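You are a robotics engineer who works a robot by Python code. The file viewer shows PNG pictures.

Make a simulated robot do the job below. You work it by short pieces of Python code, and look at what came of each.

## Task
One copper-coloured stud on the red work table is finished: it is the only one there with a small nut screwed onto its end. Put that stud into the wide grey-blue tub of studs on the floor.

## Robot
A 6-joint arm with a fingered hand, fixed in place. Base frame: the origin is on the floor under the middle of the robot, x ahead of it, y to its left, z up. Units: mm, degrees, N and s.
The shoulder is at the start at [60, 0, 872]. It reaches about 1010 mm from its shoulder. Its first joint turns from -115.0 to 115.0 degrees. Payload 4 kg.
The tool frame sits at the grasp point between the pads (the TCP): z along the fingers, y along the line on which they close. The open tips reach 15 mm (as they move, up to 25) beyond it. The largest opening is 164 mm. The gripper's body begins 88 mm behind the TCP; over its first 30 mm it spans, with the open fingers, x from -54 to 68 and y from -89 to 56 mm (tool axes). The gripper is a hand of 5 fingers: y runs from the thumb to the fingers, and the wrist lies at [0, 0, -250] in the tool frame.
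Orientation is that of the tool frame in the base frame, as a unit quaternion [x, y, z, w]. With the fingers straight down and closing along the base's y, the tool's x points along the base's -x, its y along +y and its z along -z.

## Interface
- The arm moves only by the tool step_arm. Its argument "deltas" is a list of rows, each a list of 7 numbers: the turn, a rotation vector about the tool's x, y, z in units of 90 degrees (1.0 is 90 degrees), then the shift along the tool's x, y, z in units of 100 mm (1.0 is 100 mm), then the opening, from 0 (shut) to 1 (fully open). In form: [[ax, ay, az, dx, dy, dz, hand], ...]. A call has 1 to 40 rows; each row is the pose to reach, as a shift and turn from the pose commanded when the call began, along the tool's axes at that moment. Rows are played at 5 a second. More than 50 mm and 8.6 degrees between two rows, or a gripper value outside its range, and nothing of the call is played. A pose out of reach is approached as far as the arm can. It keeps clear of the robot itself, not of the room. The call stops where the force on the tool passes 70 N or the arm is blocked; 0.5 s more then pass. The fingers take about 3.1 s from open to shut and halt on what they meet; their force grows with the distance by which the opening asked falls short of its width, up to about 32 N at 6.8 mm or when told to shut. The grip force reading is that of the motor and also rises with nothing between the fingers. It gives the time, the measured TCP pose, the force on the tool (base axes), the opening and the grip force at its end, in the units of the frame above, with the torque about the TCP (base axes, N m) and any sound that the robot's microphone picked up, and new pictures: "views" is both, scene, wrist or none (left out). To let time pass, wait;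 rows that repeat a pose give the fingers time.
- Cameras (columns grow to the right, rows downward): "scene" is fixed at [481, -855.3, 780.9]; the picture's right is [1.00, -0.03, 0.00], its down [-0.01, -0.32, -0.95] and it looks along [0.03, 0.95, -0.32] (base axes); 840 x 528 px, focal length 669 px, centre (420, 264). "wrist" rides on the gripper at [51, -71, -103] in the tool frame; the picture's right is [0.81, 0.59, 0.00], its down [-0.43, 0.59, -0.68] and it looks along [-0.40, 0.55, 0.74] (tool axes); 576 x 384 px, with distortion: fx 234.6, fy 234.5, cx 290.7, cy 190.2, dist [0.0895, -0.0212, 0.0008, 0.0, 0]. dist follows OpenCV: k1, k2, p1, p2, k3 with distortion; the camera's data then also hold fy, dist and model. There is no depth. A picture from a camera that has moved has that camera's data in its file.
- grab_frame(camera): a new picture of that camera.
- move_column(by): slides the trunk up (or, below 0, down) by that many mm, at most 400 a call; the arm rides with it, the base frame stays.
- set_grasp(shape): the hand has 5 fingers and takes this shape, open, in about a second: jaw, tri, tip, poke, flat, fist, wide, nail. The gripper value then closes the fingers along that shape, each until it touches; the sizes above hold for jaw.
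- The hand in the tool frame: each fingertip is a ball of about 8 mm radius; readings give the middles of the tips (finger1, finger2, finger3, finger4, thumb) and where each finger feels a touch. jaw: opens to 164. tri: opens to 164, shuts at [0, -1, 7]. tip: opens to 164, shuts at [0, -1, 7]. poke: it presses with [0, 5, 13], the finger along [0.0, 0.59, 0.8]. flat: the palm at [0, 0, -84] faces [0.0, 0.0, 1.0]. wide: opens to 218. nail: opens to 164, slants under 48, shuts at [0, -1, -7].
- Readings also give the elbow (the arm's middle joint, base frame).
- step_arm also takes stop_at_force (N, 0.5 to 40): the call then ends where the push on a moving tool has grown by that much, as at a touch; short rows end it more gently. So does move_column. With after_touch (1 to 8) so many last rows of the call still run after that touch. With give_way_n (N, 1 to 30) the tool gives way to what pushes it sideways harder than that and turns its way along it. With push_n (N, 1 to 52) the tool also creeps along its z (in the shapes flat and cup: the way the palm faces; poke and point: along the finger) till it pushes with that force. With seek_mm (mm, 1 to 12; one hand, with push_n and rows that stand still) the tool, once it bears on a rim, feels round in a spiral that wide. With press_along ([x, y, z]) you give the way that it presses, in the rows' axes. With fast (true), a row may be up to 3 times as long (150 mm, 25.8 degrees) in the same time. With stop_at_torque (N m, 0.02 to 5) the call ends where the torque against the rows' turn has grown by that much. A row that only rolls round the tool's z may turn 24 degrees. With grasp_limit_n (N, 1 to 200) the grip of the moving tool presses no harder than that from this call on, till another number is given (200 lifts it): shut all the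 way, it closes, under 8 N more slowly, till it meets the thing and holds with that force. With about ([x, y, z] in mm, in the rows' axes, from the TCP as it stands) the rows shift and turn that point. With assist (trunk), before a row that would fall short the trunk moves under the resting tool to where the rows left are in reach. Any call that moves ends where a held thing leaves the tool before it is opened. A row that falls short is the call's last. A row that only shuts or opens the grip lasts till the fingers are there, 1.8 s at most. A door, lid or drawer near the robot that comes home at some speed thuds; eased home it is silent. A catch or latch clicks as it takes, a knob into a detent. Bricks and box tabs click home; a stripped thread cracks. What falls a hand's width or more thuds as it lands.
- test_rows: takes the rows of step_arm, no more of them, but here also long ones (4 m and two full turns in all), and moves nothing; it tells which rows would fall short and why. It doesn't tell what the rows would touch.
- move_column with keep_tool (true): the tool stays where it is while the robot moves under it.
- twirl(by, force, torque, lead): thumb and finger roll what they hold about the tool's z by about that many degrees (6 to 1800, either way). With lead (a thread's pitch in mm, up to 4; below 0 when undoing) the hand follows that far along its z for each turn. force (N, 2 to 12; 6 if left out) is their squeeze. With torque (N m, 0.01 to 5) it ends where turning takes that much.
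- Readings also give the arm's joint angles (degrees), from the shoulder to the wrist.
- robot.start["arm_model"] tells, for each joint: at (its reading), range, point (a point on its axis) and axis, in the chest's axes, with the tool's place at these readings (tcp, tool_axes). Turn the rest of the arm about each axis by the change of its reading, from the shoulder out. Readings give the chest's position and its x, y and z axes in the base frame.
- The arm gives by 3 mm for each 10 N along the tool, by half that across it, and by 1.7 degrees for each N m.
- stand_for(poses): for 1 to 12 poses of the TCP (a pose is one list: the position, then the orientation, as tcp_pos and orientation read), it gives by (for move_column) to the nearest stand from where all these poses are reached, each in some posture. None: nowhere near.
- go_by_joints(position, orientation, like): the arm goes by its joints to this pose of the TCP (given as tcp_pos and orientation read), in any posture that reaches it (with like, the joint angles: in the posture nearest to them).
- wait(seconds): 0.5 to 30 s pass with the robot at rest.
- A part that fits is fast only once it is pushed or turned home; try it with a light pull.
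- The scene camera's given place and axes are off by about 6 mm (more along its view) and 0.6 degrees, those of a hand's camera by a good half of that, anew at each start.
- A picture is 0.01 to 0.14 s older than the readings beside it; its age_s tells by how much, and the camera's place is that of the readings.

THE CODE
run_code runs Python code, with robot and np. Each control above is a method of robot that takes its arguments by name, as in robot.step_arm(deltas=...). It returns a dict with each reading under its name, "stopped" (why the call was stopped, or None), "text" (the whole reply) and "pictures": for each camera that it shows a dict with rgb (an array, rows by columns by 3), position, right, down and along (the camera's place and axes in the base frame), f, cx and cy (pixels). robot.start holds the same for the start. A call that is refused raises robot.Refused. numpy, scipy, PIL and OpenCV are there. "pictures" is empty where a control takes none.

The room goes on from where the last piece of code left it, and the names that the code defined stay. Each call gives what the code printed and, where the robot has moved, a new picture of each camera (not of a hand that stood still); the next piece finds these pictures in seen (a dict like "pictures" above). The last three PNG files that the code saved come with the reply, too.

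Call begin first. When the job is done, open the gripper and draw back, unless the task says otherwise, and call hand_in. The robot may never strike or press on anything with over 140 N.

Request:
begin()

```text
The code runs in /workdir/runs/start0.
clock: 0.0
tcp_pos: [525.1, 79.4, 678.2]
orientation: [-0.001, 1.0, -0.001, 0.0]
force: [-0.6, -0.1, 0.1]
moment: [0.01, 0.0, -0.02]
finger_gap: 163.9
grasp_force: 0.1
shape: jaw
fingertips: [[85.2, -28.2, 6.6], [52.8, 73.3, 6.7], [-53.0, 72.7, 7.4], [-85.2, -27.9, 7.3], [0.8, -89.7, 7.2]]
joint angles: [-9.7, 20.2, 0.0, 114.9, 0.0, 44.9, -80.3]
elbow: [214.0, 26.0, 1190.8]
trunk travel left (down, up): [-400.0, 590.0]
chest position: [-0.0, 0.7, 872.3]
chest axes: [[1.0, -0.0002, -0.0013], [0.0002, 1.0, -0.0011], [0.0013, 0.0011, 1.0]]
at 0 s; pictures: scene, wrist
```

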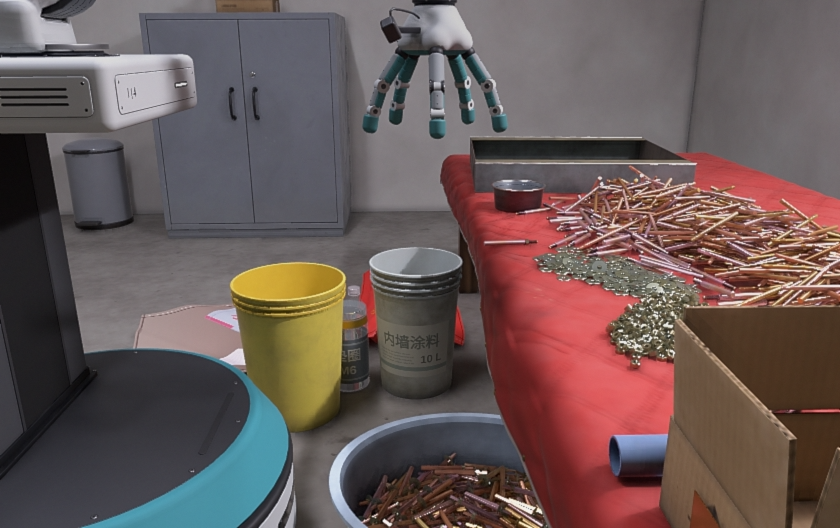

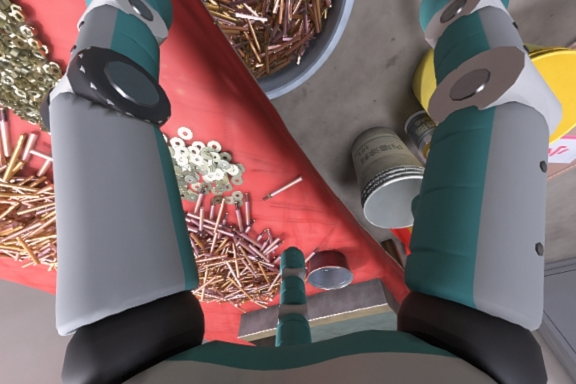

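```python
from PIL import Image
import cv2
s=robot.start
print(s.keys())
for k,p in s['pictures'].items():
    print(k,{a:b for a,b in p.items() if a!='rgb'})
print(s['arm_model'])
def crop(p,box,scale,name):
    im=Image.fromarray(np.asarray(p['rgb']).astype(np.uint8)).crop(box)
    im=im.resize((int(im.width*scale),int(im.height*scale)),Image.LANCZOS); im.save(name)
crop(s['pictures']['scene'],(460,160,660,290),6,'a.png')
crop(s['pictures']['wrist'],(180,130,380,300),6,'b.png')
```

```text
dict_keys(['stopped', 'text', 'clock', 'tcp_pos', 'orientation', 'force', 'moment', 'finger_gap', 'grasp_force', 'shape', 'fingertips', 'joint angles', 'elbow', 'trunk travel left (down, up)', 'chest position', 'chest axes', 'pictures', 'arm_model'])
scene {'position': array([ 481. , -855.3,  780.9]), 'right': array([ 0.9995, -0.0311,  0.    ]), 'down': array([-0.0099, -0.3184, -0.9479]), 'along': array([ 0.0295,  0.9475, -0.3185]), 'f': 669.1, 'cx': 420.0, 'cy': 264.0, 'age_s': 0.026}
wrist {'position': array([473.9,   8.8, 781.7]), 'right': array([-0.8088,  0.588 , -0.001 ]), 'down': array([0.4328, 0.5963, 0.6761]), 'along': array([ 0.3981,  0.5464, -0.7368]), 'f': 234.6, 'cx': 290.7, 'cy': 190.2, 'fy': 234.5, 'dist': array([ 0.0895, -0.0212,  0.0008,  0.    ,  0.    ]), 'model': 'radial', 'age_s': 0.031}
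{'at': [-9.7, 20.18, 0.0, 114.92, 0.0, 44.88, -80.29], 'range': [[-112.0, 112.0], [-18.0, 155.0], [0.0, 0.0], [2.0, 147.0], [-164.0, 164.0], [-81.0, 81.0], [-172.0, 172.0]], 'point': [[59.0, -0.9, -99.6], [58.9, -1.0, 0.4], [94.7, 5.1, 99.8], [214.4, 25.3, 318.3], [331.7, 45.5, 254.4], [523.2, 78.4, 59.9], [523.3, 78.5, -10.1]], 'axis': [[0.0013, 0.0011, -1.0], [-0.1685, 0.9857, 0.0009], [0.0, 0.0, 0.0], [-0.1685, 0.9857, 0.0009], [0.6967, 0.1197, -0.7073], [-0.1685, 0.9857, 0.0009], [0.0016, 0.0011, -1.0]], 'slides': [False, False, False, False, False, False, False], 'tcp': [523.6, 78.7, -190.1], 'tool_axes': [[-1.0, 0.0001, -0.0016], [0.0001, 1.0, 0.0011], [0.0016, 0.0011, -1.0]]}
at 0 s; pictures: a.png, b.png
```

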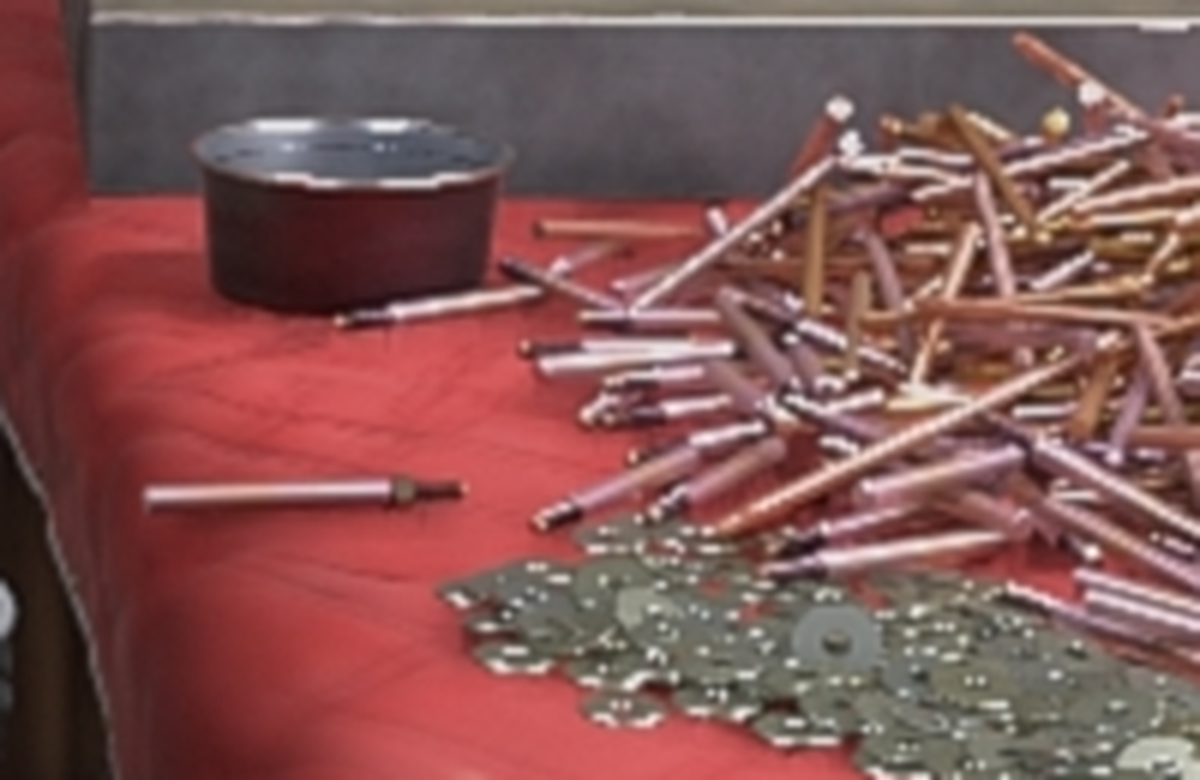

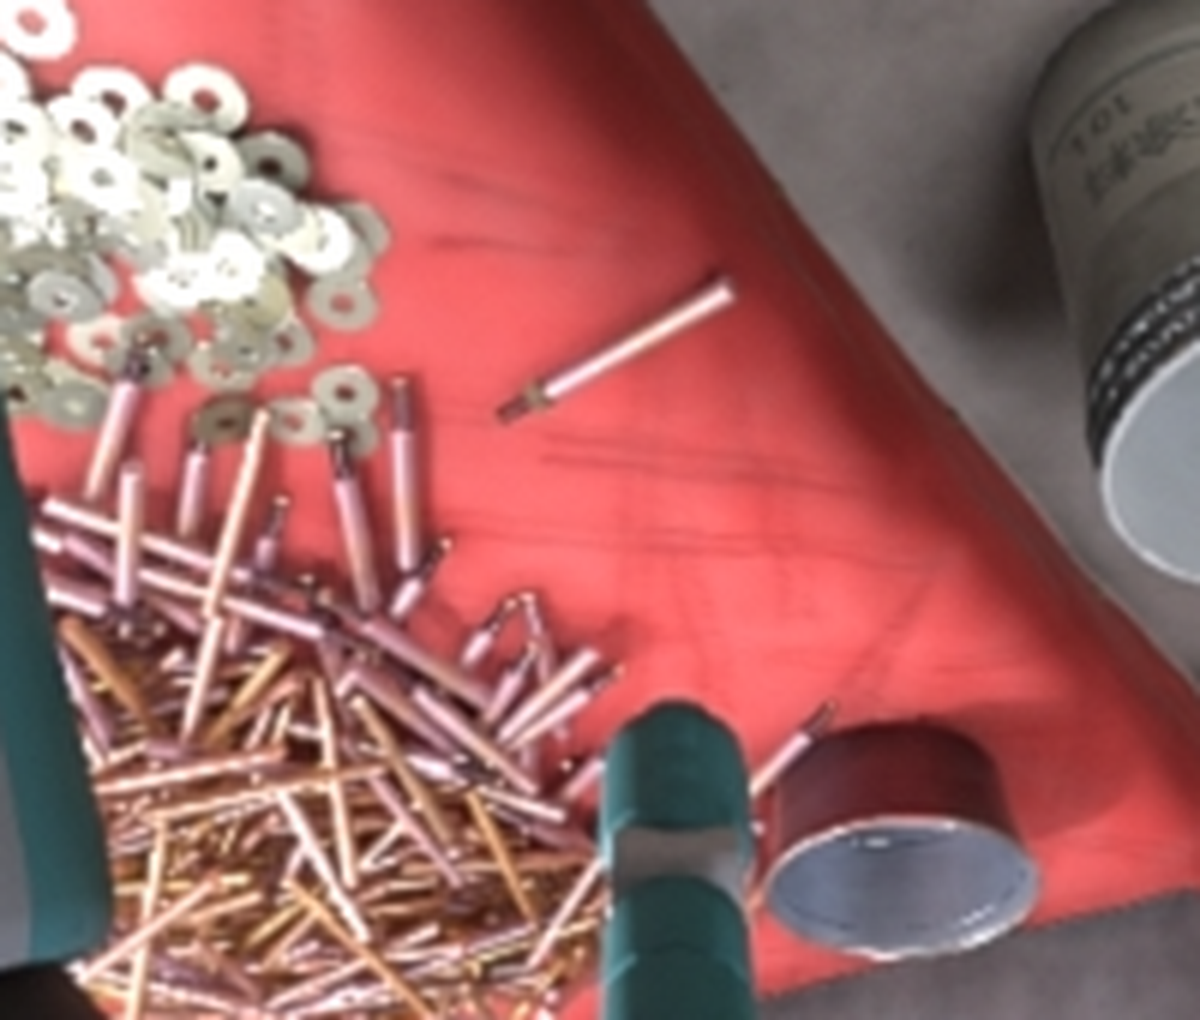

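```python
from scipy.spatial.transform import Rotation as R
def ray(p,u,v):
    fx=p['f'];fy=p.get('fy',fx)
    if 'dist' in p:
        K=np.array([[fx,0,p['cx']],[0,fy,p['cy']],[0,0,1]])
        x,y=cv2.undistortPoints(np.array([[[u,v]]],float),K,np.array(p['dist'],float))[0,0]
    else: x,y=(u-p['cx'])/fx,(v-p['cy'])/fy
    d=x*np.array(p['right'])+y*np.array(p['down'])+np.array(p['along'])
    return np.array(p['position'],float),d/np.linalg.norm(d)
def tri(rays):
    A=np.zeros((3,3));b=np.zeros(3)
    for o,d in rays:
        M=np.eye(3)-np.outer(d,d);A+=M;b+=M@o
    x=np.linalg.solve(A,b)
    return x,[np.linalg.norm(np.cross(x-o,d)) for o,d in rays]
def onz(p,u,v,z):
    o,d=ray(p,u,v);return o+d*(z-o[2])/d[2]
def proj(p,X):
    X=np.array(X,float)-p['position']
    c=np.array([X@p['right'],X@p['down'],X@p['along']])
    K=np.array([[p['f'],0,p['cx']],[0,p.get('fy',p['f']),p['cy']],[0,0,1]])
    return cv2.projectPoints(c[None],np.zeros(3),np.zeros(3),K,np.array(p.get('dist',np.zeros(5)),float))[0][0,0]
S0=s['pictures']['scene'];W0=s['pictures']['wrist']
np.set_printoptions(precision=2,suppress=True)
print(tri([ray(S0,483.8,242.2),ray(W0,301.5,177.8)]))
print(tri([ray(S0,537.2,241.0),ray(W0,262.8,198.5)]))
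for z in (100,150,200,250):
    print(z,[onz(S0,u,v,z) for u,v in [(330,480),(370,430),(450,413),(500,417),(345,520)]])
    print('  ',[onz(W0,u,v,z) for u,v in [(272,98),(320,65),(353,5)]])
```

```text
(array([622.41, 242.93, 449.02]), [np.float64(2.721792220712699), np.float64(2.7217922207125373)])
(array([714.45, 241.45, 450.16]), [np.float64(2.920350650767787), np.float64(2.9203506507677326)])
100 [array([363.1 ,  70.26, 100.  ]), array([422.41, 215.64, 100.  ]), array([573.71, 269.97, 100.  ]), array([667.67, 252.68, 100.  ]), array([394.71, -26.46, 100.  ])]
   [array([674.26, 192.04, 100.  ]), array([519.83, 200.75, 100.  ]), array([400.83, 142.95, 100.  ])]
150 [array([371.75,   2.29, 150.  ]), array([426.71, 137.  , 150.  ]), array([566.9 , 187.34, 150.  ]), array([653.96, 171.32, 150.  ]), array([401.05, -87.33, 150.  ])]
   [array([659.57, 178.6 , 150.  ]), array([516.46, 186.67, 150.  ]), array([406.19, 133.11, 150.  ])]
200 [array([380.41, -65.67, 200.  ]), array([431.01,  58.36, 200.  ]), array([560.1 , 104.71, 200.  ]), array([640.25,  89.95, 200.  ]), array([ 407.38, -148.19,  200.  ])]
   [array([644.87, 165.16, 200.  ]), array([513.09, 172.59, 200.  ]), array([411.55, 123.27, 200.  ])]
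250 [array([ 389.07, -133.64,  250.  ]), array([435.31, -20.28, 250.  ]), array([553.29,  22.07, 250.  ]), array([626.55,   8.59, 250.  ]), array([ 413.72, -209.05,  250.  ])]
   [array([630.18, 151.72, 250.  ]), array([509.72, 158.51, 250.  ]), array([416.9 , 113.43, 250.  ])]
at 0 s; pictures: none, as the robot has not moved
```

```python
cur=robot.set_grasp(shape='nail');print(cur['text'])
def pose(r): return np.array(r['tcp_pos'],float),R.from_quat(r['orientation'])
cmdP,cmdR=pose(cur)
Rdown=R.from_quat([0,1,0,0])
def move(P=None,Rt=None,hand=1.0,step=30,astep=6,extra=0,**kw):
    global cur,cmdP,cmdR
    P=cmdP if P is None else np.array(P,float); Rt=cmdR if Rt is None else Rt
    d=cmdR.inv().apply(P-cmdP); rv=(cmdR.inv()*Rt).as_rotvec(degrees=True)
    n=int(max(1,np.ceil(np.linalg.norm(d)/step),np.ceil(np.linalg.norm(rv)/astep)))
    rows=[list(rv*(i/n)/90)+list(d*(i/n)/100)+[hand] for i in range(1,n+1)]
    rows+= [rows[-1]]*extra
    cur=robot.step_arm(deltas=[[float(x) for x in r] for r in rows],**kw)
    if cur['stopped'] or 'push_n' in kw: cmdP,cmdR=pose(cur)
    else: cmdP,cmdR=P,Rt
    return cur
r=move([660,242,600],Rdown,hand=0.3,extra=5,views='both');print(r['text'])
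```

```text
clock: 0.9
tcp_pos: [524.7, 79.2, 678.3]
orientation: [-0.001, 1.0, -0.001, 0.0]
force: [0.5, 0.5, 0.3]
moment: [0.01, 0.01, -0.03]
finger_gap: 163.9
grasp_force: 0.1
shape: nail
fingertips: [[111.9, -35.8, -10.4], [52.8, 73.3, 6.7], [-53.0, 72.7, 7.4], [-111.9, -35.8, -10.4], [0.8, -89.7, 7.2]]
joint angles: [-9.7, 20.2, 0.0, 114.9, -0.1, 45.0, -80.2]
elbow: [214.0, 26.0, 1190.8]
trunk travel left (down, up): [-400.0, 590.0]
chest position: [-0.0, 0.7, 872.3]
chest axes: [[1.0, 0.0, -0.0013], [0.0, 1.0, -0.0011], [0.0013, 0.0011, 1.0]]
clock: 4.6
tcp_pos: [660.0, 243.3, 601.0]
orientation: [-0.001, 1.0, -0.001, 0.0]
force: [-0.8, -0.3, -0.1]
mean force: [0.2, 0.01, -0.2]
moment: [-0.02, -0.02, 0.03]
finger_gap: 49.4
grasp_force: 0.0
shape: nail
fingertips: [[112.7, -37.5, -11.2], [18.9, 25.9, -7.0], [-20.0, 25.5, -7.0], [-113.2, -36.6, -10.9], [-0.4, -33.2, -7.4]]
joint angles: [-22.0, 50.9, 0.0, 75.8, 0.0, 53.3, -67.9]
elbow: [338.0, 110.2, 1063.2]
joints allow a turn about the tool's z of: [240.0, -100.0]
trunk travel left (down, up): [-400.0, 590.0]
chest position: [2.7, 1.0, 871.2]
chest axes: [[1.0, 0.0, -0.002], [0.0, 1.0, -0.0018], [0.002, 0.0018, 1.0]]
at 5 s; pictures: scene, wrist
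```

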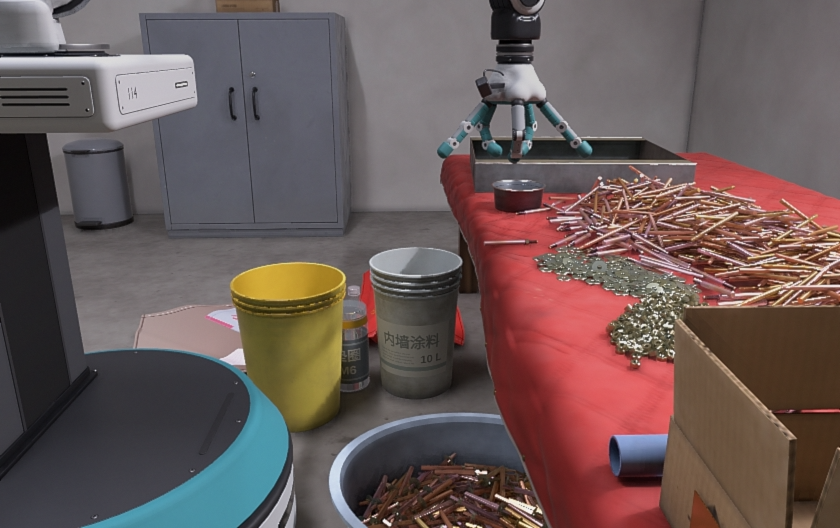

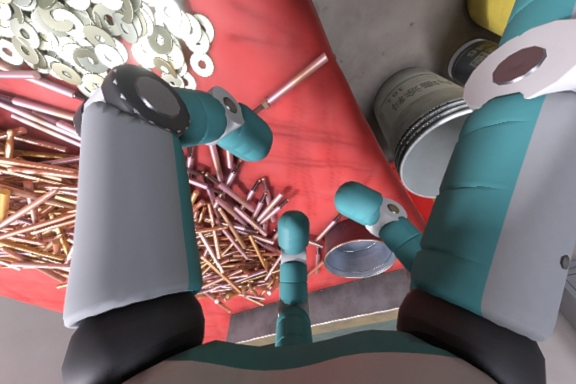

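```python
W1=seen['wrist'];S1=seen['scene']
print({a:b for a,b in W1.items() if a!='rgb'})
def ortho(p,z,x0,x1,y0,y1,sc,name,grid=20):
    xs=np.arange(x0,x1,1/sc);ys=np.arange(y1,y0,-1/sc)
    X,Y=np.meshgrid(xs,ys);P=np.stack([X,Y,np.full_like(X,z)],-1)-p['position']
    c=np.stack([P@p['right'],P@p['down'],P@p['along']],-1)
    x=c[...,0]/c[...,2];y=c[...,1]/c[...,2]
    k=np.array(p.get('dist',np.zeros(5)));r2=x*x+y*y;f=1+k[0]*r2+k[1]*r2**2
    xd=x*f+2*k[2]*x*y+k[3]*(r2+2*x*x);yd=y*f+k[2]*(r2+2*y*y)+2*k[3]*x*y
    u=xd*p['f']+p['cx'];v=yd*p.get('fy',p['f'])+p['cy']
    u[(c[...,2]<=0)|(r2>4)]=-10
    im=cv2.remap(np.asarray(p['rgb']).astype(np.uint8),u.astype(np.float32),v.astype(np.float32),cv2.INTER_CUBIC)
    im=np.ascontiguousarray(im)
    for gx in range(int(np.ceil(x0/grid)*grid),int(x1),grid):
        for gy in range(int(np.ceil(y0/grid)*grid),int(y1),grid):
            cv2.drawMarker(im,(int((gx-x0)*sc),int((y1-gy)*sc)),(0,255,255),cv2.MARKER_CROSS,5,1)
        cv2.putText(im,str(gx),(int((gx-x0)*sc)-12,12),0,0.4,(255,255,0),1)
    for gy in range(int(np.ceil(y0/grid)*grid),int(y1),grid):
        cv2.putText(im,str(gy),(0,int((y1-gy)*sc)+4),0,0.4,(255,255,0),1)
    Image.fromarray(im).save(name)
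ortho(W0,450,560,860,120,380,3.5,'a.png')
ortho(W1,450,560,860,120,380,3.5,'b.png')
crop(W1,(230,30,350,130),8,'c.png')
```

```text
{'position': array([607.4, 172.2, 706.1]), 'right': array([-0.81,  0.59,  0.  ]), 'down': array([0.43, 0.6 , 0.68]), 'along': array([ 0.4 ,  0.55, -0.74]), 'f': 234.6, 'cx': 290.7, 'cy': 190.2, 'fy': 234.5, 'dist': array([ 0.09, -0.02,  0.  ,  0.  ,  0.  ]), 'model': 'radial', 'age_s': 0.041}
at 5 s; pictures: a.png, b.png, c.png
```

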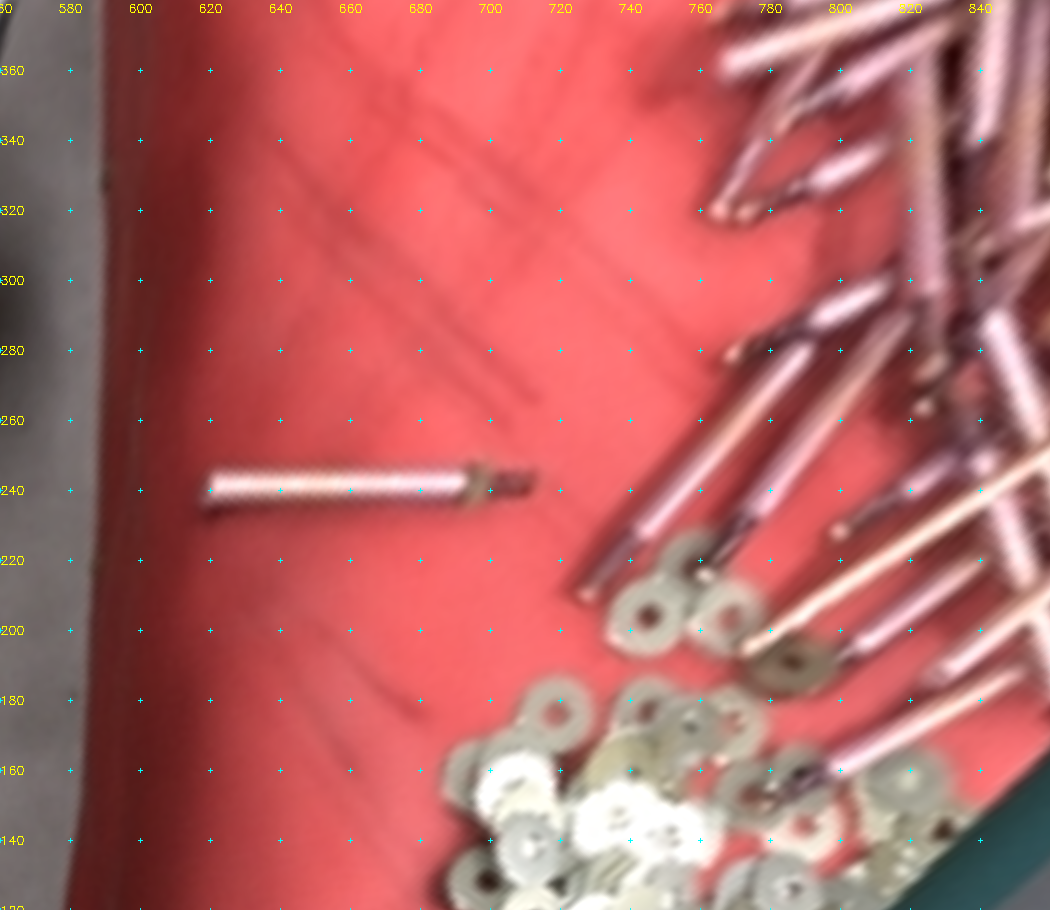

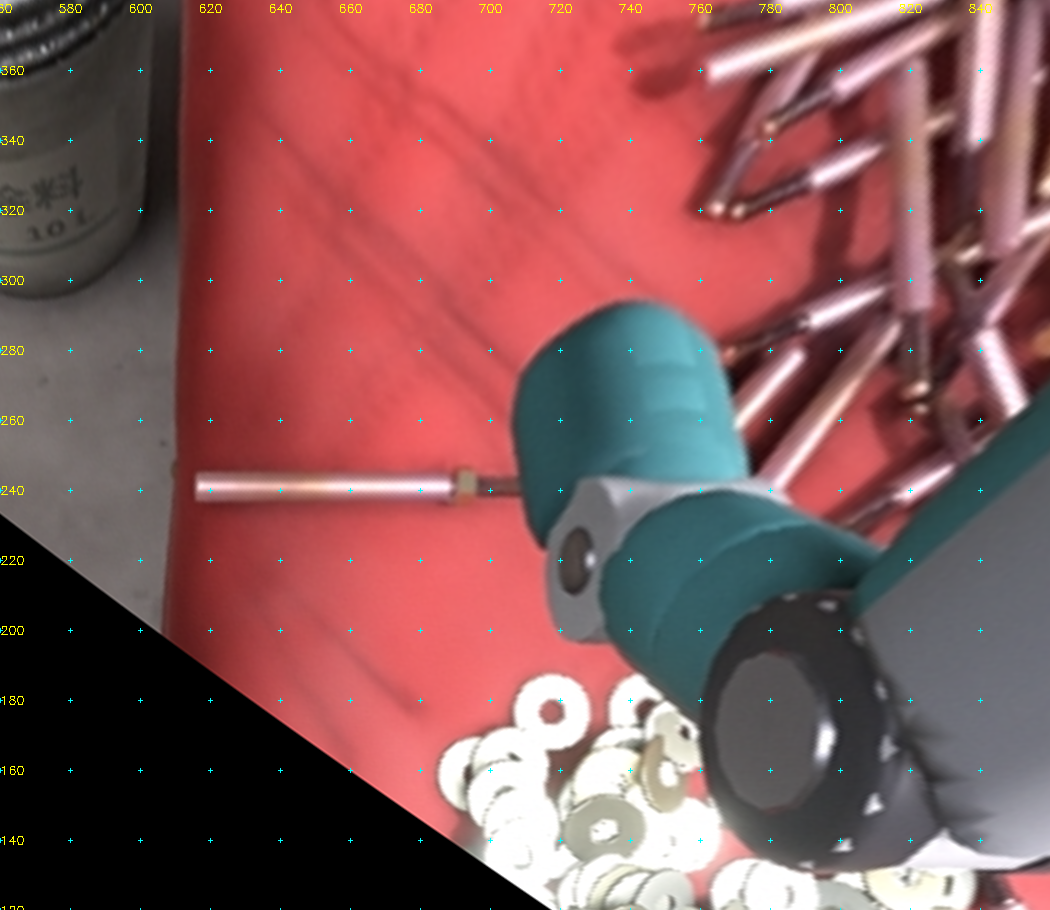

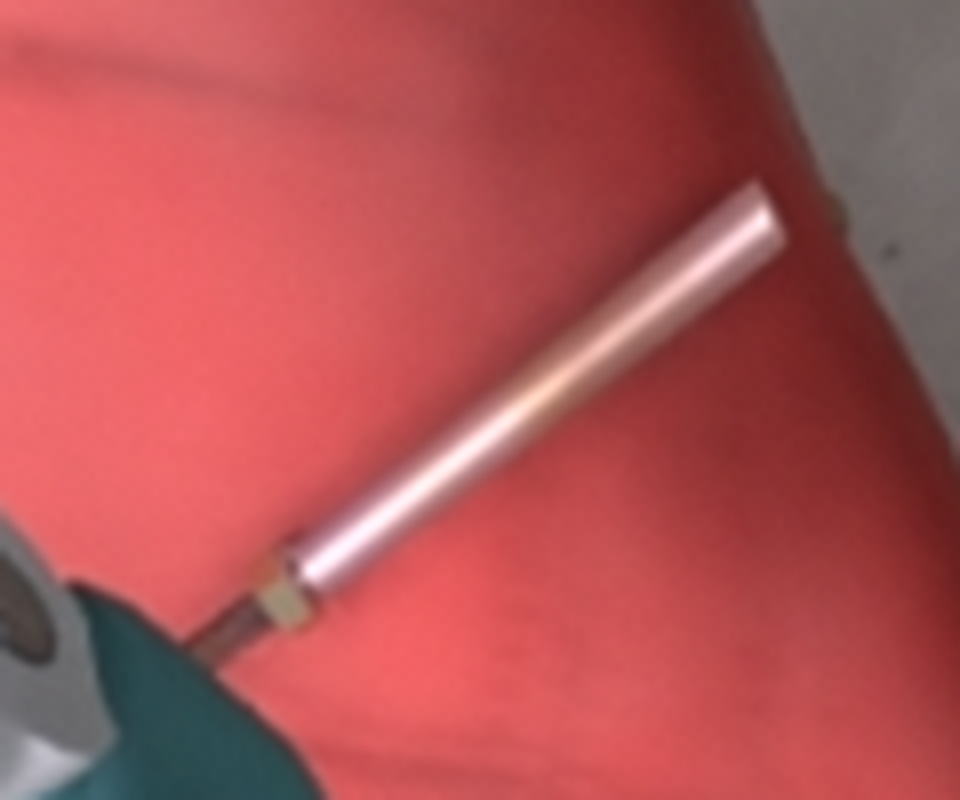

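```python
Rg=R.from_euler('y',-4,degrees=True)*Rdown
r=move([657,242,530],Rg,hand=0.14,step=20,extra=4,views='both');print(r['text'])
W2=r['pictures']['wrist']
r=move([657,242,485],Rg,hand=0.14,step=10,extra=3,views='both',stop_at_force=3);print(r['text'])
W3=r['pictures']['wrist'];S3=r['pictures']['scene']
ortho(W2,454,580,800,160,320,4.5,'a.png')
ortho(W3,454,580,800,160,320,4.5,'b.png')
crop(S3,(430,160,630,290),6,'c.png')
```

```text
clock: 6.7
tcp_pos: [656.9, 244.8, 532.5]
orientation: [0.0, 0.999, -0.002, 0.034]
force: [1.3, -0.6, -0.2]
mean force: [0.16, 0.05, 0.24]
moment: [-0.01, -0.03, -0.03]
finger_gap: 22.5
grasp_force: 0.1
shape: nail
fingertips: [[112.6, -36.1, -10.9], [11.2, 15.8, -7.2], [-11.5, 16.1, -7.0], [-112.2, -36.3, -10.0], [-0.3, -19.2, -7.3]]
joint angles: [-22.7, 55.3, 0.0, 79.3, -2.3, 41.8, -65.6]
elbow: [349.6, 122.1, 1041.9]
joints allow a turn about the tool's z of: [230.0, -100.0]
trunk travel left (down, up): [-400.0, 590.0]
chest position: [2.7, 1.1, 871.2]
chest axes: [[1.0, 0.0, -0.002], [0.0, 1.0, -0.0018], [0.002, 0.0018, 1.0]]
clock: 9.2
tcp_pos: [657.7, 243.1, 487.4]
orientation: [0.0, 0.999, -0.002, 0.034]
force: [0.4, -0.6, 0.3]
mean force: [-0.2, 0.3, -0.32]
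moment: [-0.03, -0.03, 0.04]
finger_gap: 22.9
grasp_force: 0.1
shape: nail
fingertips: [[113.1, -35.6, -10.0], [11.2, 15.8, -7.2], [-11.5, 16.1, -7.0], [-113.4, -36.0, -9.6], [-0.3, -19.2, -7.3]]
joint angles: [-22.7, 60.5, 0.0, 77.1, -2.5, 38.7, -65.5]
elbow: [361.7, 128.2, 1012.6]
joints allow a turn about the tool's z of: [230.0, -100.0]
trunk travel left (down, up): [-400.0, 590.0]
chest position: [2.8, 1.1, 871.2]
chest axes: [[1.0, 0.0, -0.002], [0.0, 1.0, -0.0018], [0.002, 0.0018, 1.0]]
at 9 s; pictures: scene, wrist, a.png, b.png, c.png
```

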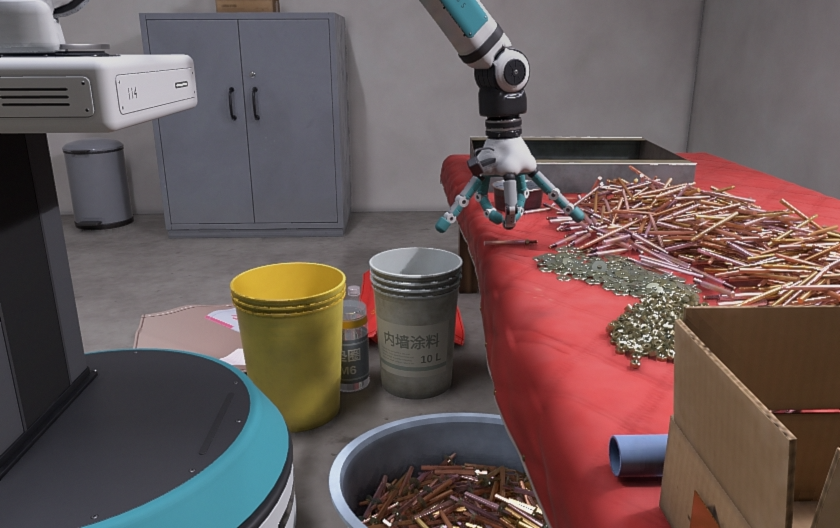

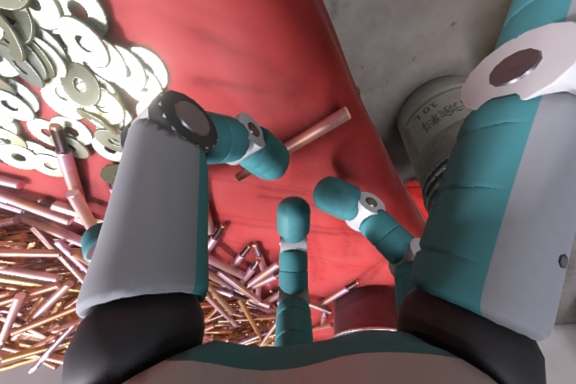

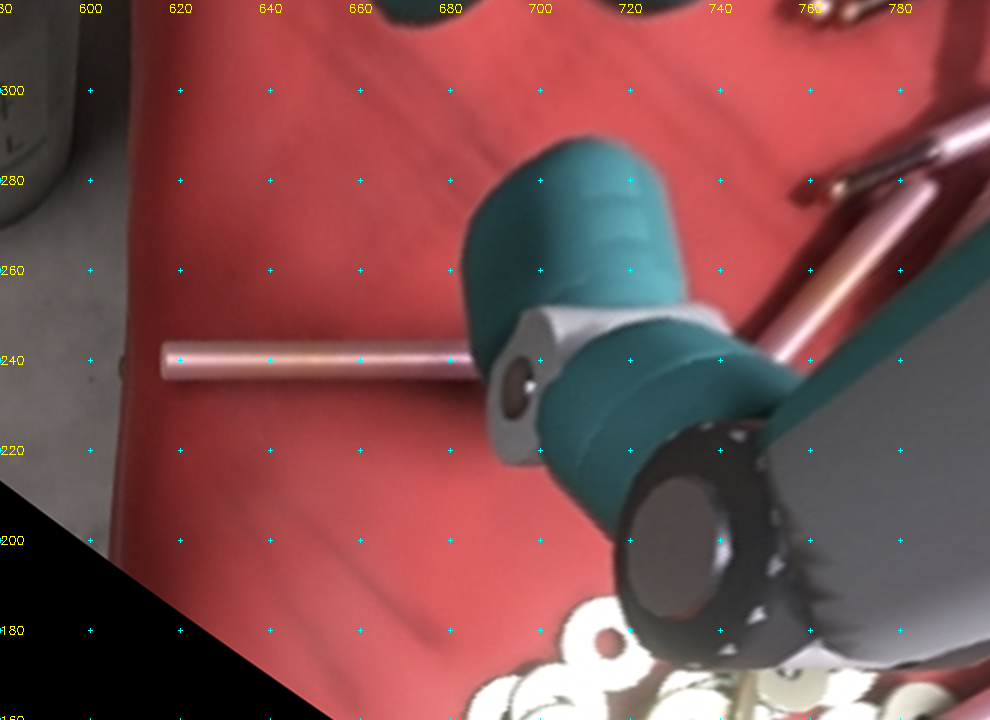

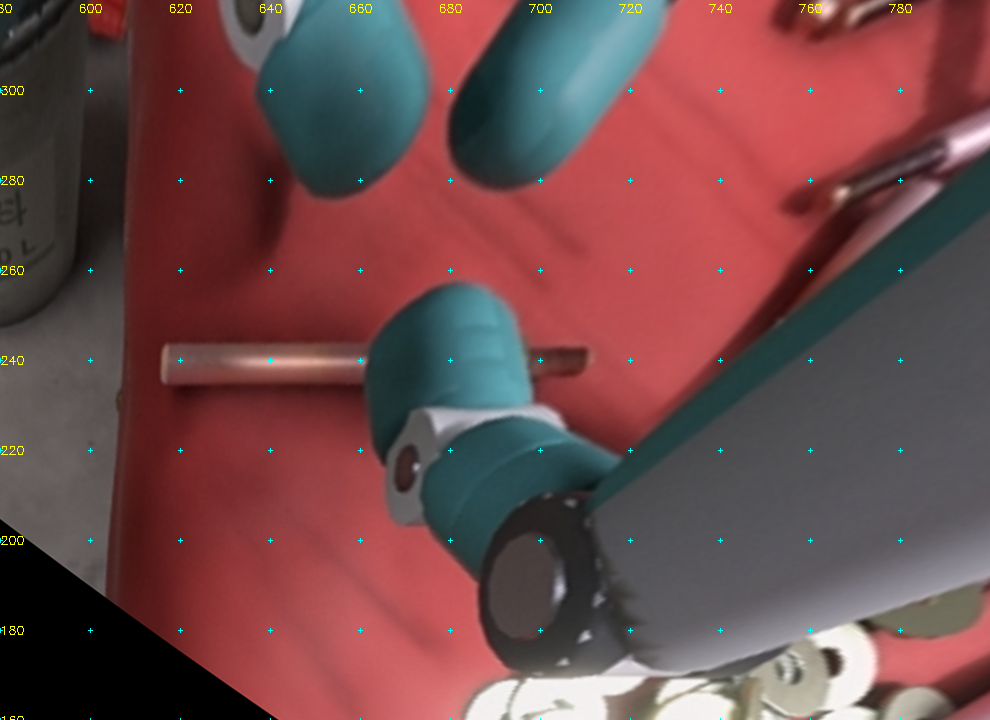

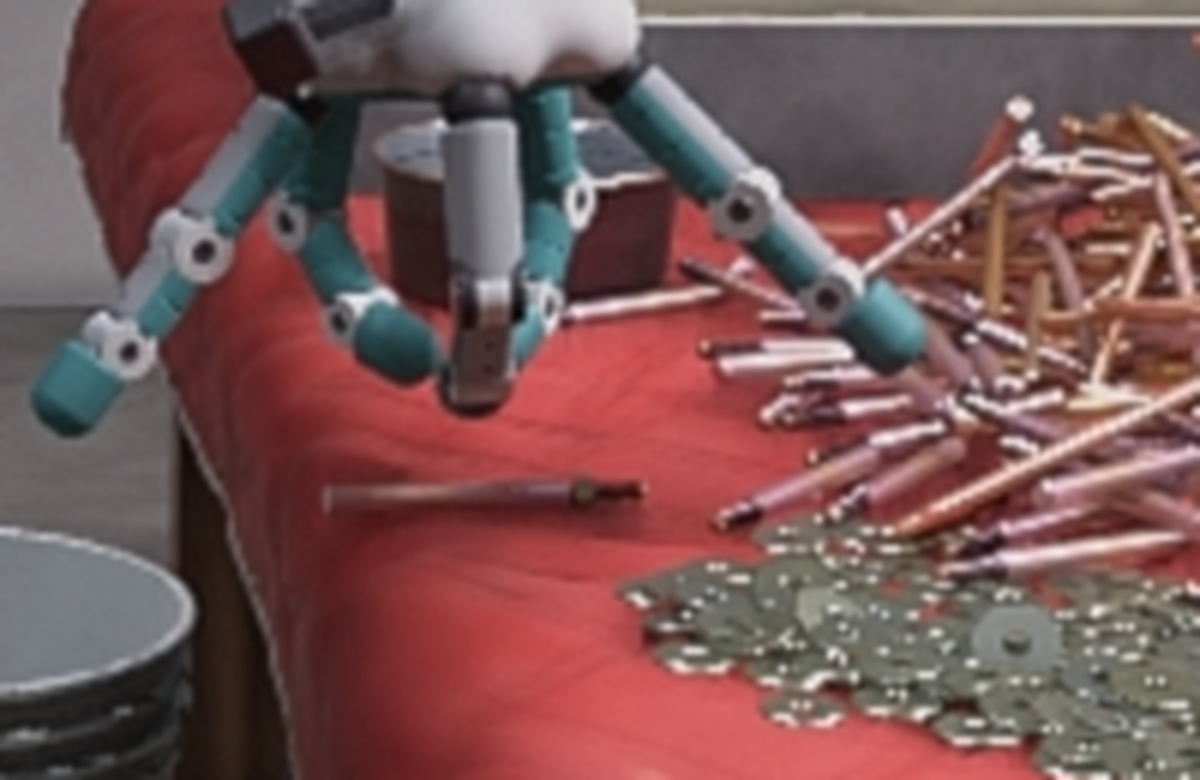

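```python
def tipsW(r):
    P,Rr=pose(r);return P+Rr.apply(np.array(r['fingertips']))
def over(p,pts,box,sc,name,rad=None):
    im=Image.fromarray(np.asarray(p['rgb']).astype(np.uint8)).crop(box)
    im=np.array(im.resize((int(im.width*sc),int(im.height*sc)),Image.LANCZOS))
    for X in pts:
        u,v=proj(p,X);c=(int((u+.5-box[0])*sc),int((v+.5-box[1])*sc))
        cv2.drawMarker(im,c,(255,255,0),cv2.MARKER_CROSS,9,1)
        if rad: cv2.circle(im,c,int(rad*p['f']/((X-p['position'])@p['along'])*sc),(255,255,0),1)
    Image.fromarray(im).save(name)
print(tipsW(r))
over(W3,tipsW(r),(220,90,400,250),6,'a.png',8)
over(S3,tipsW(r),(430,160,630,290),6,'b.png',8)
pl=[proj(W1,[616,241.1,450]),proj(W2,[616,240,454]),proj(W3,[616,239.2,454]),proj(W0,[620,241.3,450])]
print(tri([ray(w,*uv) for w,uv in zip((W1,W2,W3,W0),pl)]))
```

```text
[[544.18 207.52 489.83]
 [646.04 258.93 493.76]
 [668.7  259.23 495.1 ]
 [770.18 207.15 504.83]
 [657.5  223.93 494.78]]
(array([616.28, 238.81, 455.41]), [np.float64(0.9473634712589124), np.float64(0.7768080029753732), np.float64(0.5371225344001537), np.float64(1.8304672603646475)])
at 9 s; pictures: a.png, b.png
```

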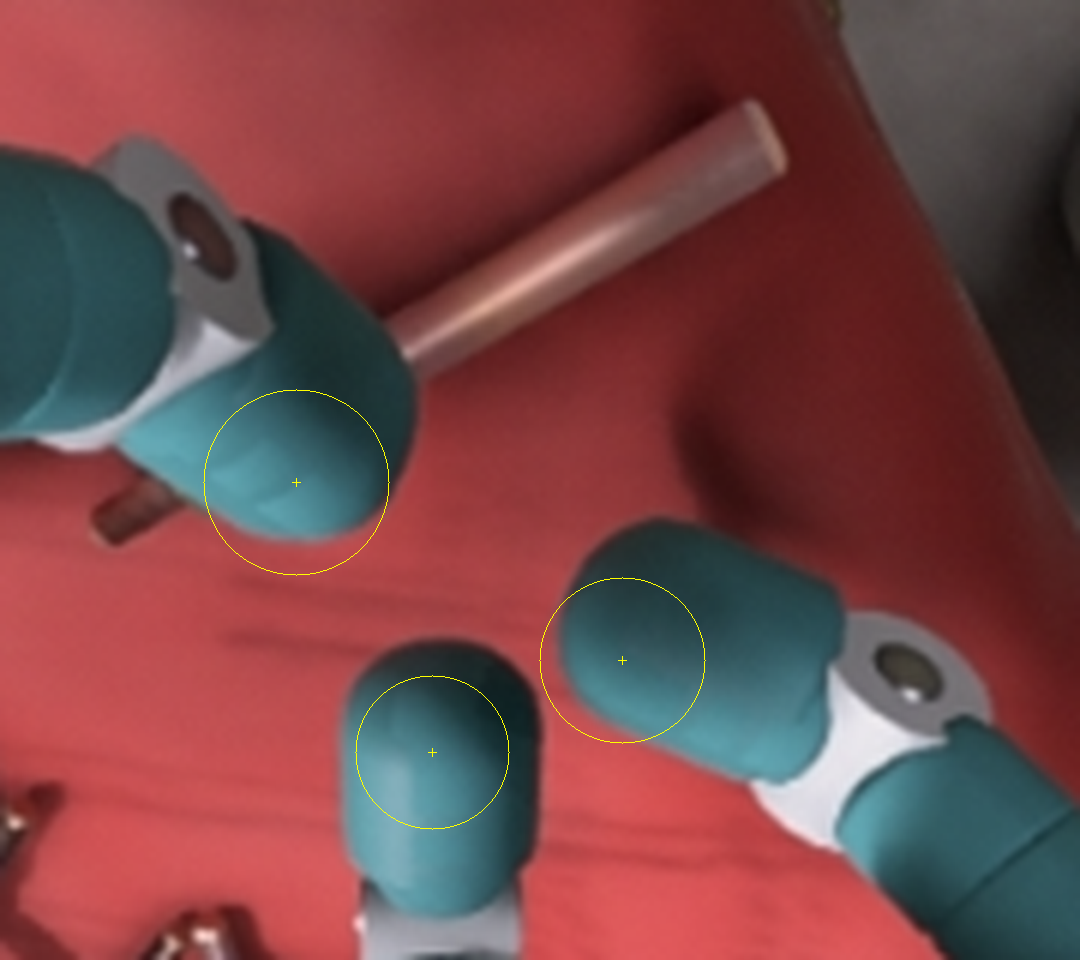

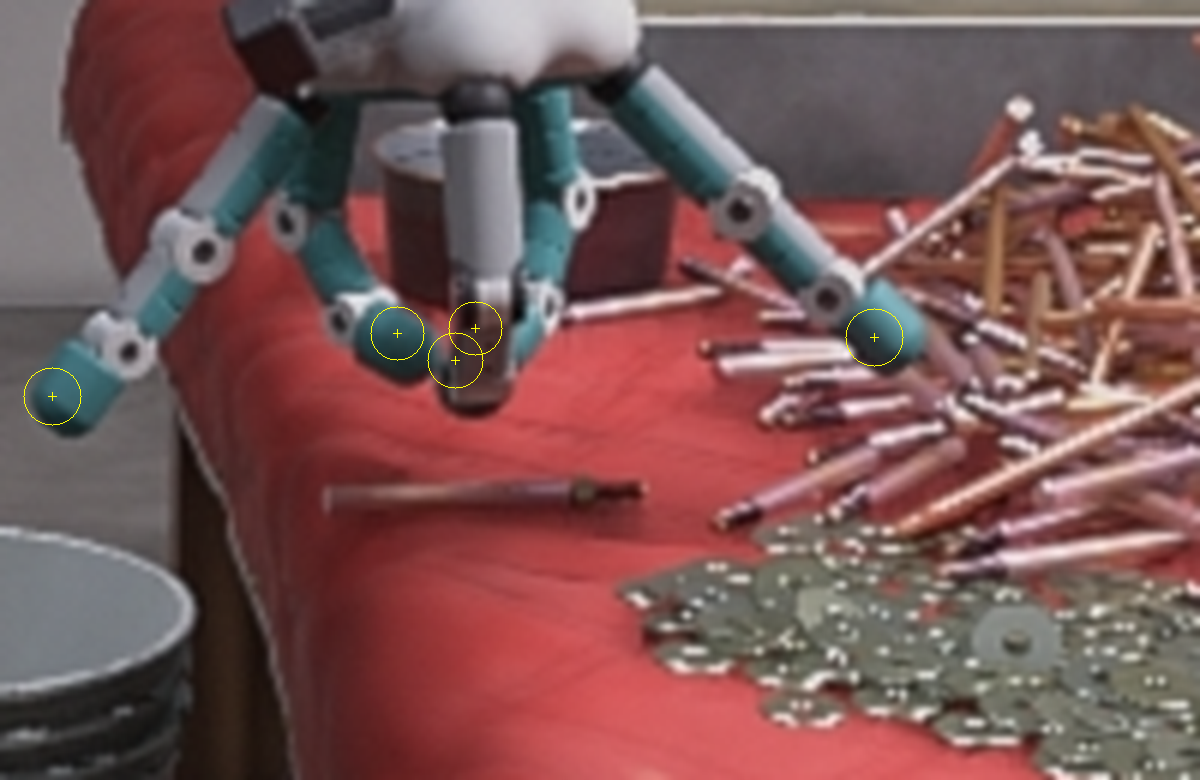

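```python
r=move([657,241.5,462],Rg,hand=0.14,step=4,extra=3,views='both',stop_at_force=2.5);print(r['text'])
W4=r['pictures']['wrist'];S4=r['pictures']['scene']
over(W4,tipsW(r),(220,90,400,250),6,'a.png')
crop(S4,(450,190,610,280),7,'c.png')
```

```text
clock: 11.2
tcp_pos: [657.8, 242.5, 466.0]
orientation: [0.0, 0.999, -0.002, 0.034]
force: [0.1, 0.7, 0.0]
mean force: [-0.21, 0.32, 0.4]
moment: [0.02, 0.02, 0.01]
finger_gap: 22.9
grasp_force: 0.0
shape: nail
fingertips: [[113.1, -35.6, -10.0], [11.2, 15.8, -7.2], [-11.5, 16.1, -7.0], [-113.4, -36.0, -9.6], [-0.3, -19.2, -7.3]]
joint angles: [-22.6, 63.3, 0.0, 75.6, -2.5, 37.4, -65.4]
elbow: [365.7, 129.5, 995.2]
joints allow a turn about the tool's z of: [230.0, -100.0]
trunk travel left (down, up): [-400.0, 590.0]
chest position: [2.8, 1.1, 871.2]
chest axes: [[1.0, 0.0, -0.0021], [0.0, 1.0, -0.0018], [0.0021, 0.0018, 1.0]]
at 11 s; pictures: scene, wrist, a.png, c.png
```

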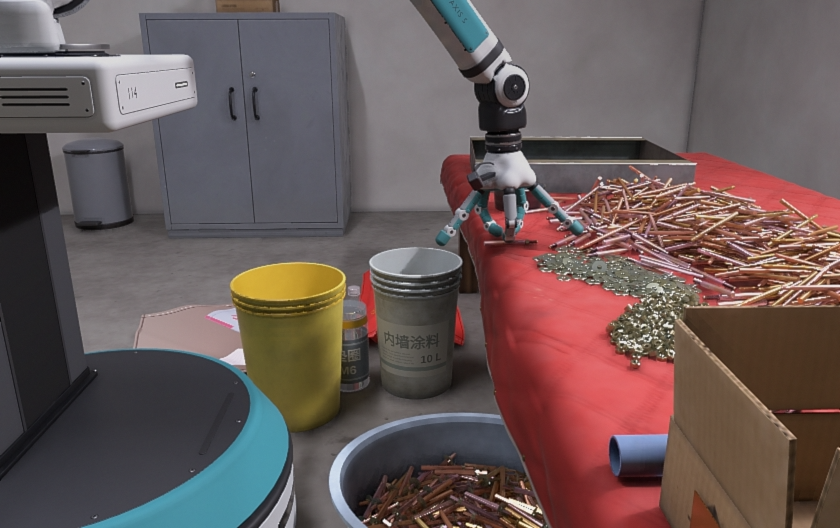

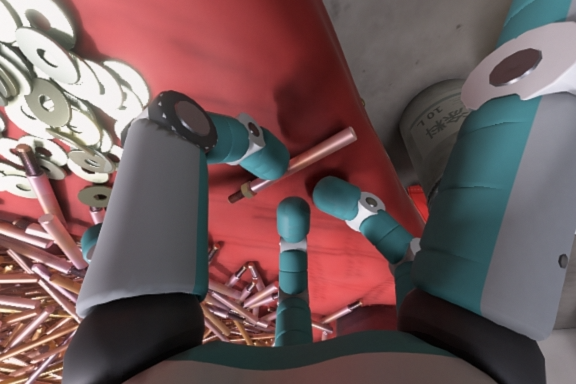

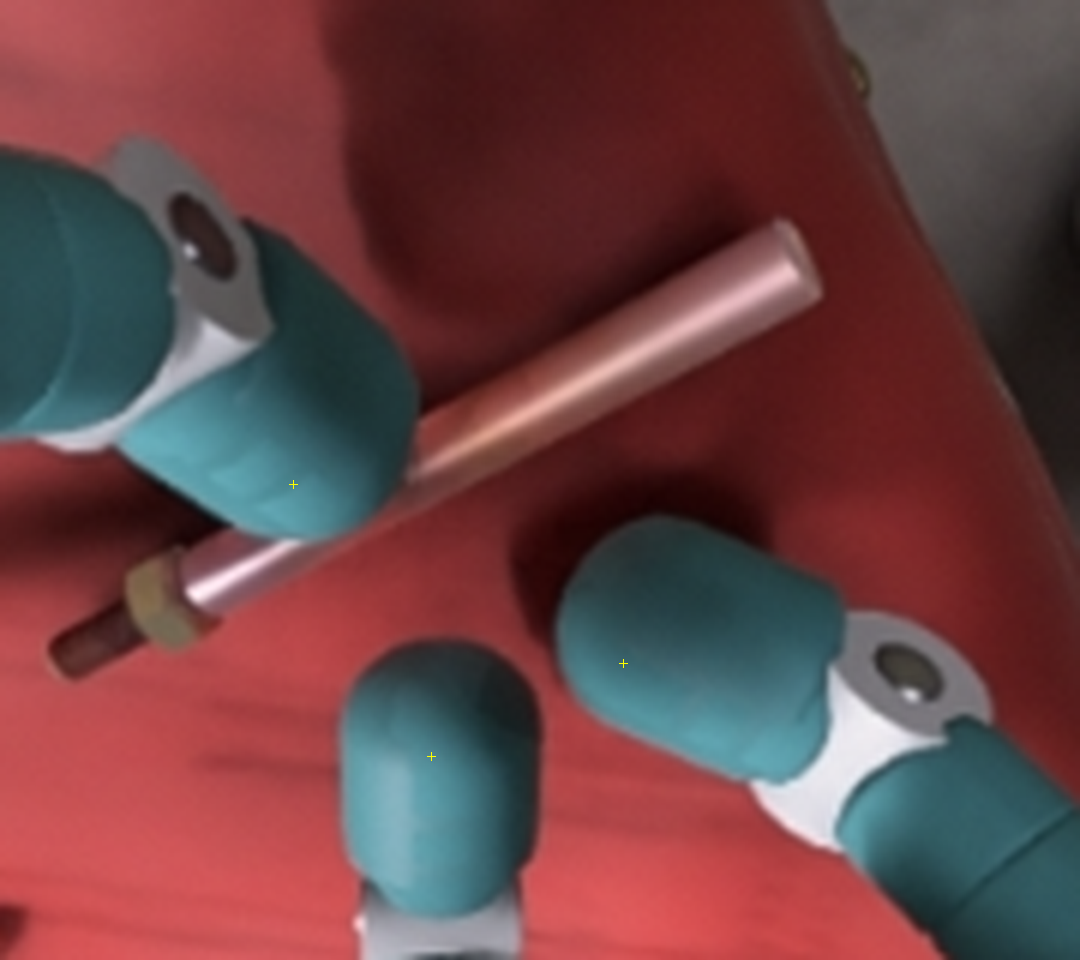

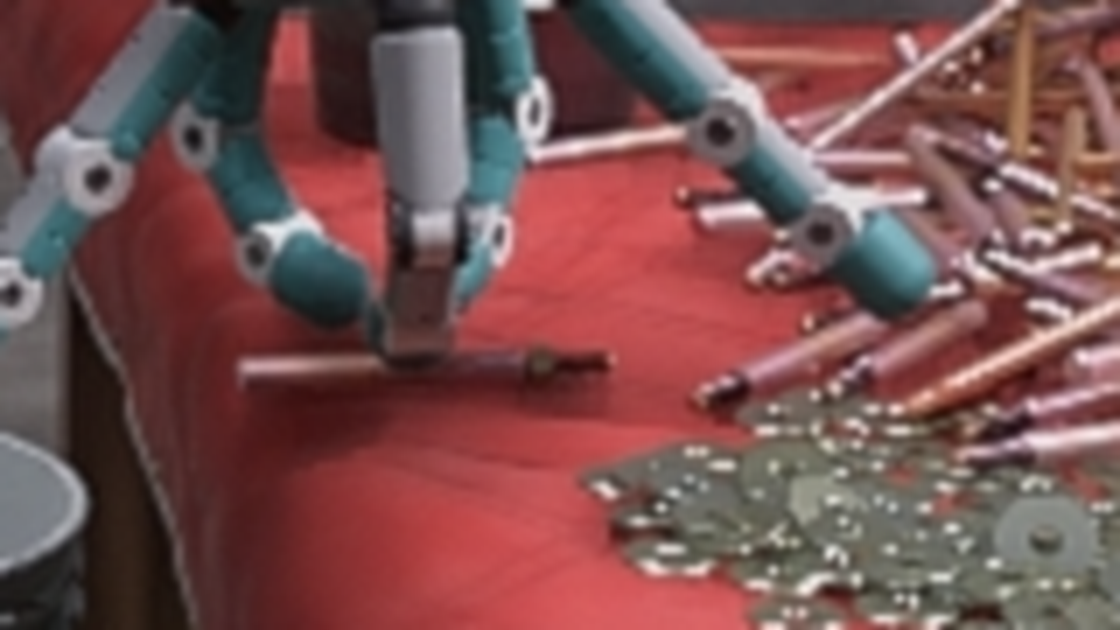

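```python
r=move([657,241,441],Rg,hand=0.14,step=1.5,extra=2,views='both',stop_at_force=2.0);print(r['text'])
W5=r['pictures']['wrist'];S5=r['pictures']['scene']
over(W5,tipsW(r),(220,90,400,250),6,'a.png')
crop(S5,(450,190,610,280),7,'c.png')
```

```text
clock: 14.2
tcp_pos: [657.3, 241.9, 450.7]
orientation: [0.0, 0.999, -0.002, 0.034]
force: [-0.2, 0.0, 1.2]
moment: [0.02, 0.03, -0.03]
finger_gap: 23.0
grasp_force: 0.0
shape: nail
fingertips: [[113.1, -35.6, -10.0], [11.0, 16.1, -8.3], [-11.5, 16.1, -7.0], [-113.4, -36.0, -9.6], [-0.3, -19.2, -7.3]]
touch: [-, [10.5, 16.8, 0.2], -, -, -]
joint angles: [-22.6, 65.0, 0.0, 74.8, -2.5, 36.6, -65.5]
elbow: [368.0, 129.2, 984.1]
joints allow a turn about the tool's z of: [230.0, -100.0]
trunk travel left (down, up): [-400.0, 590.0]
chest position: [2.7, 1.1, 871.2]
chest axes: [[1.0, 0.0, -0.002], [0.0, 1.0, -0.0018], [0.002, 0.0018, 1.0]]
stopped in row 12: the force on the tool changed by as much as was asked; the commanded pose now lies on the row's line, as far along as the tool got
at 14 s; pictures: scene, wrist, a.png, c.png
```

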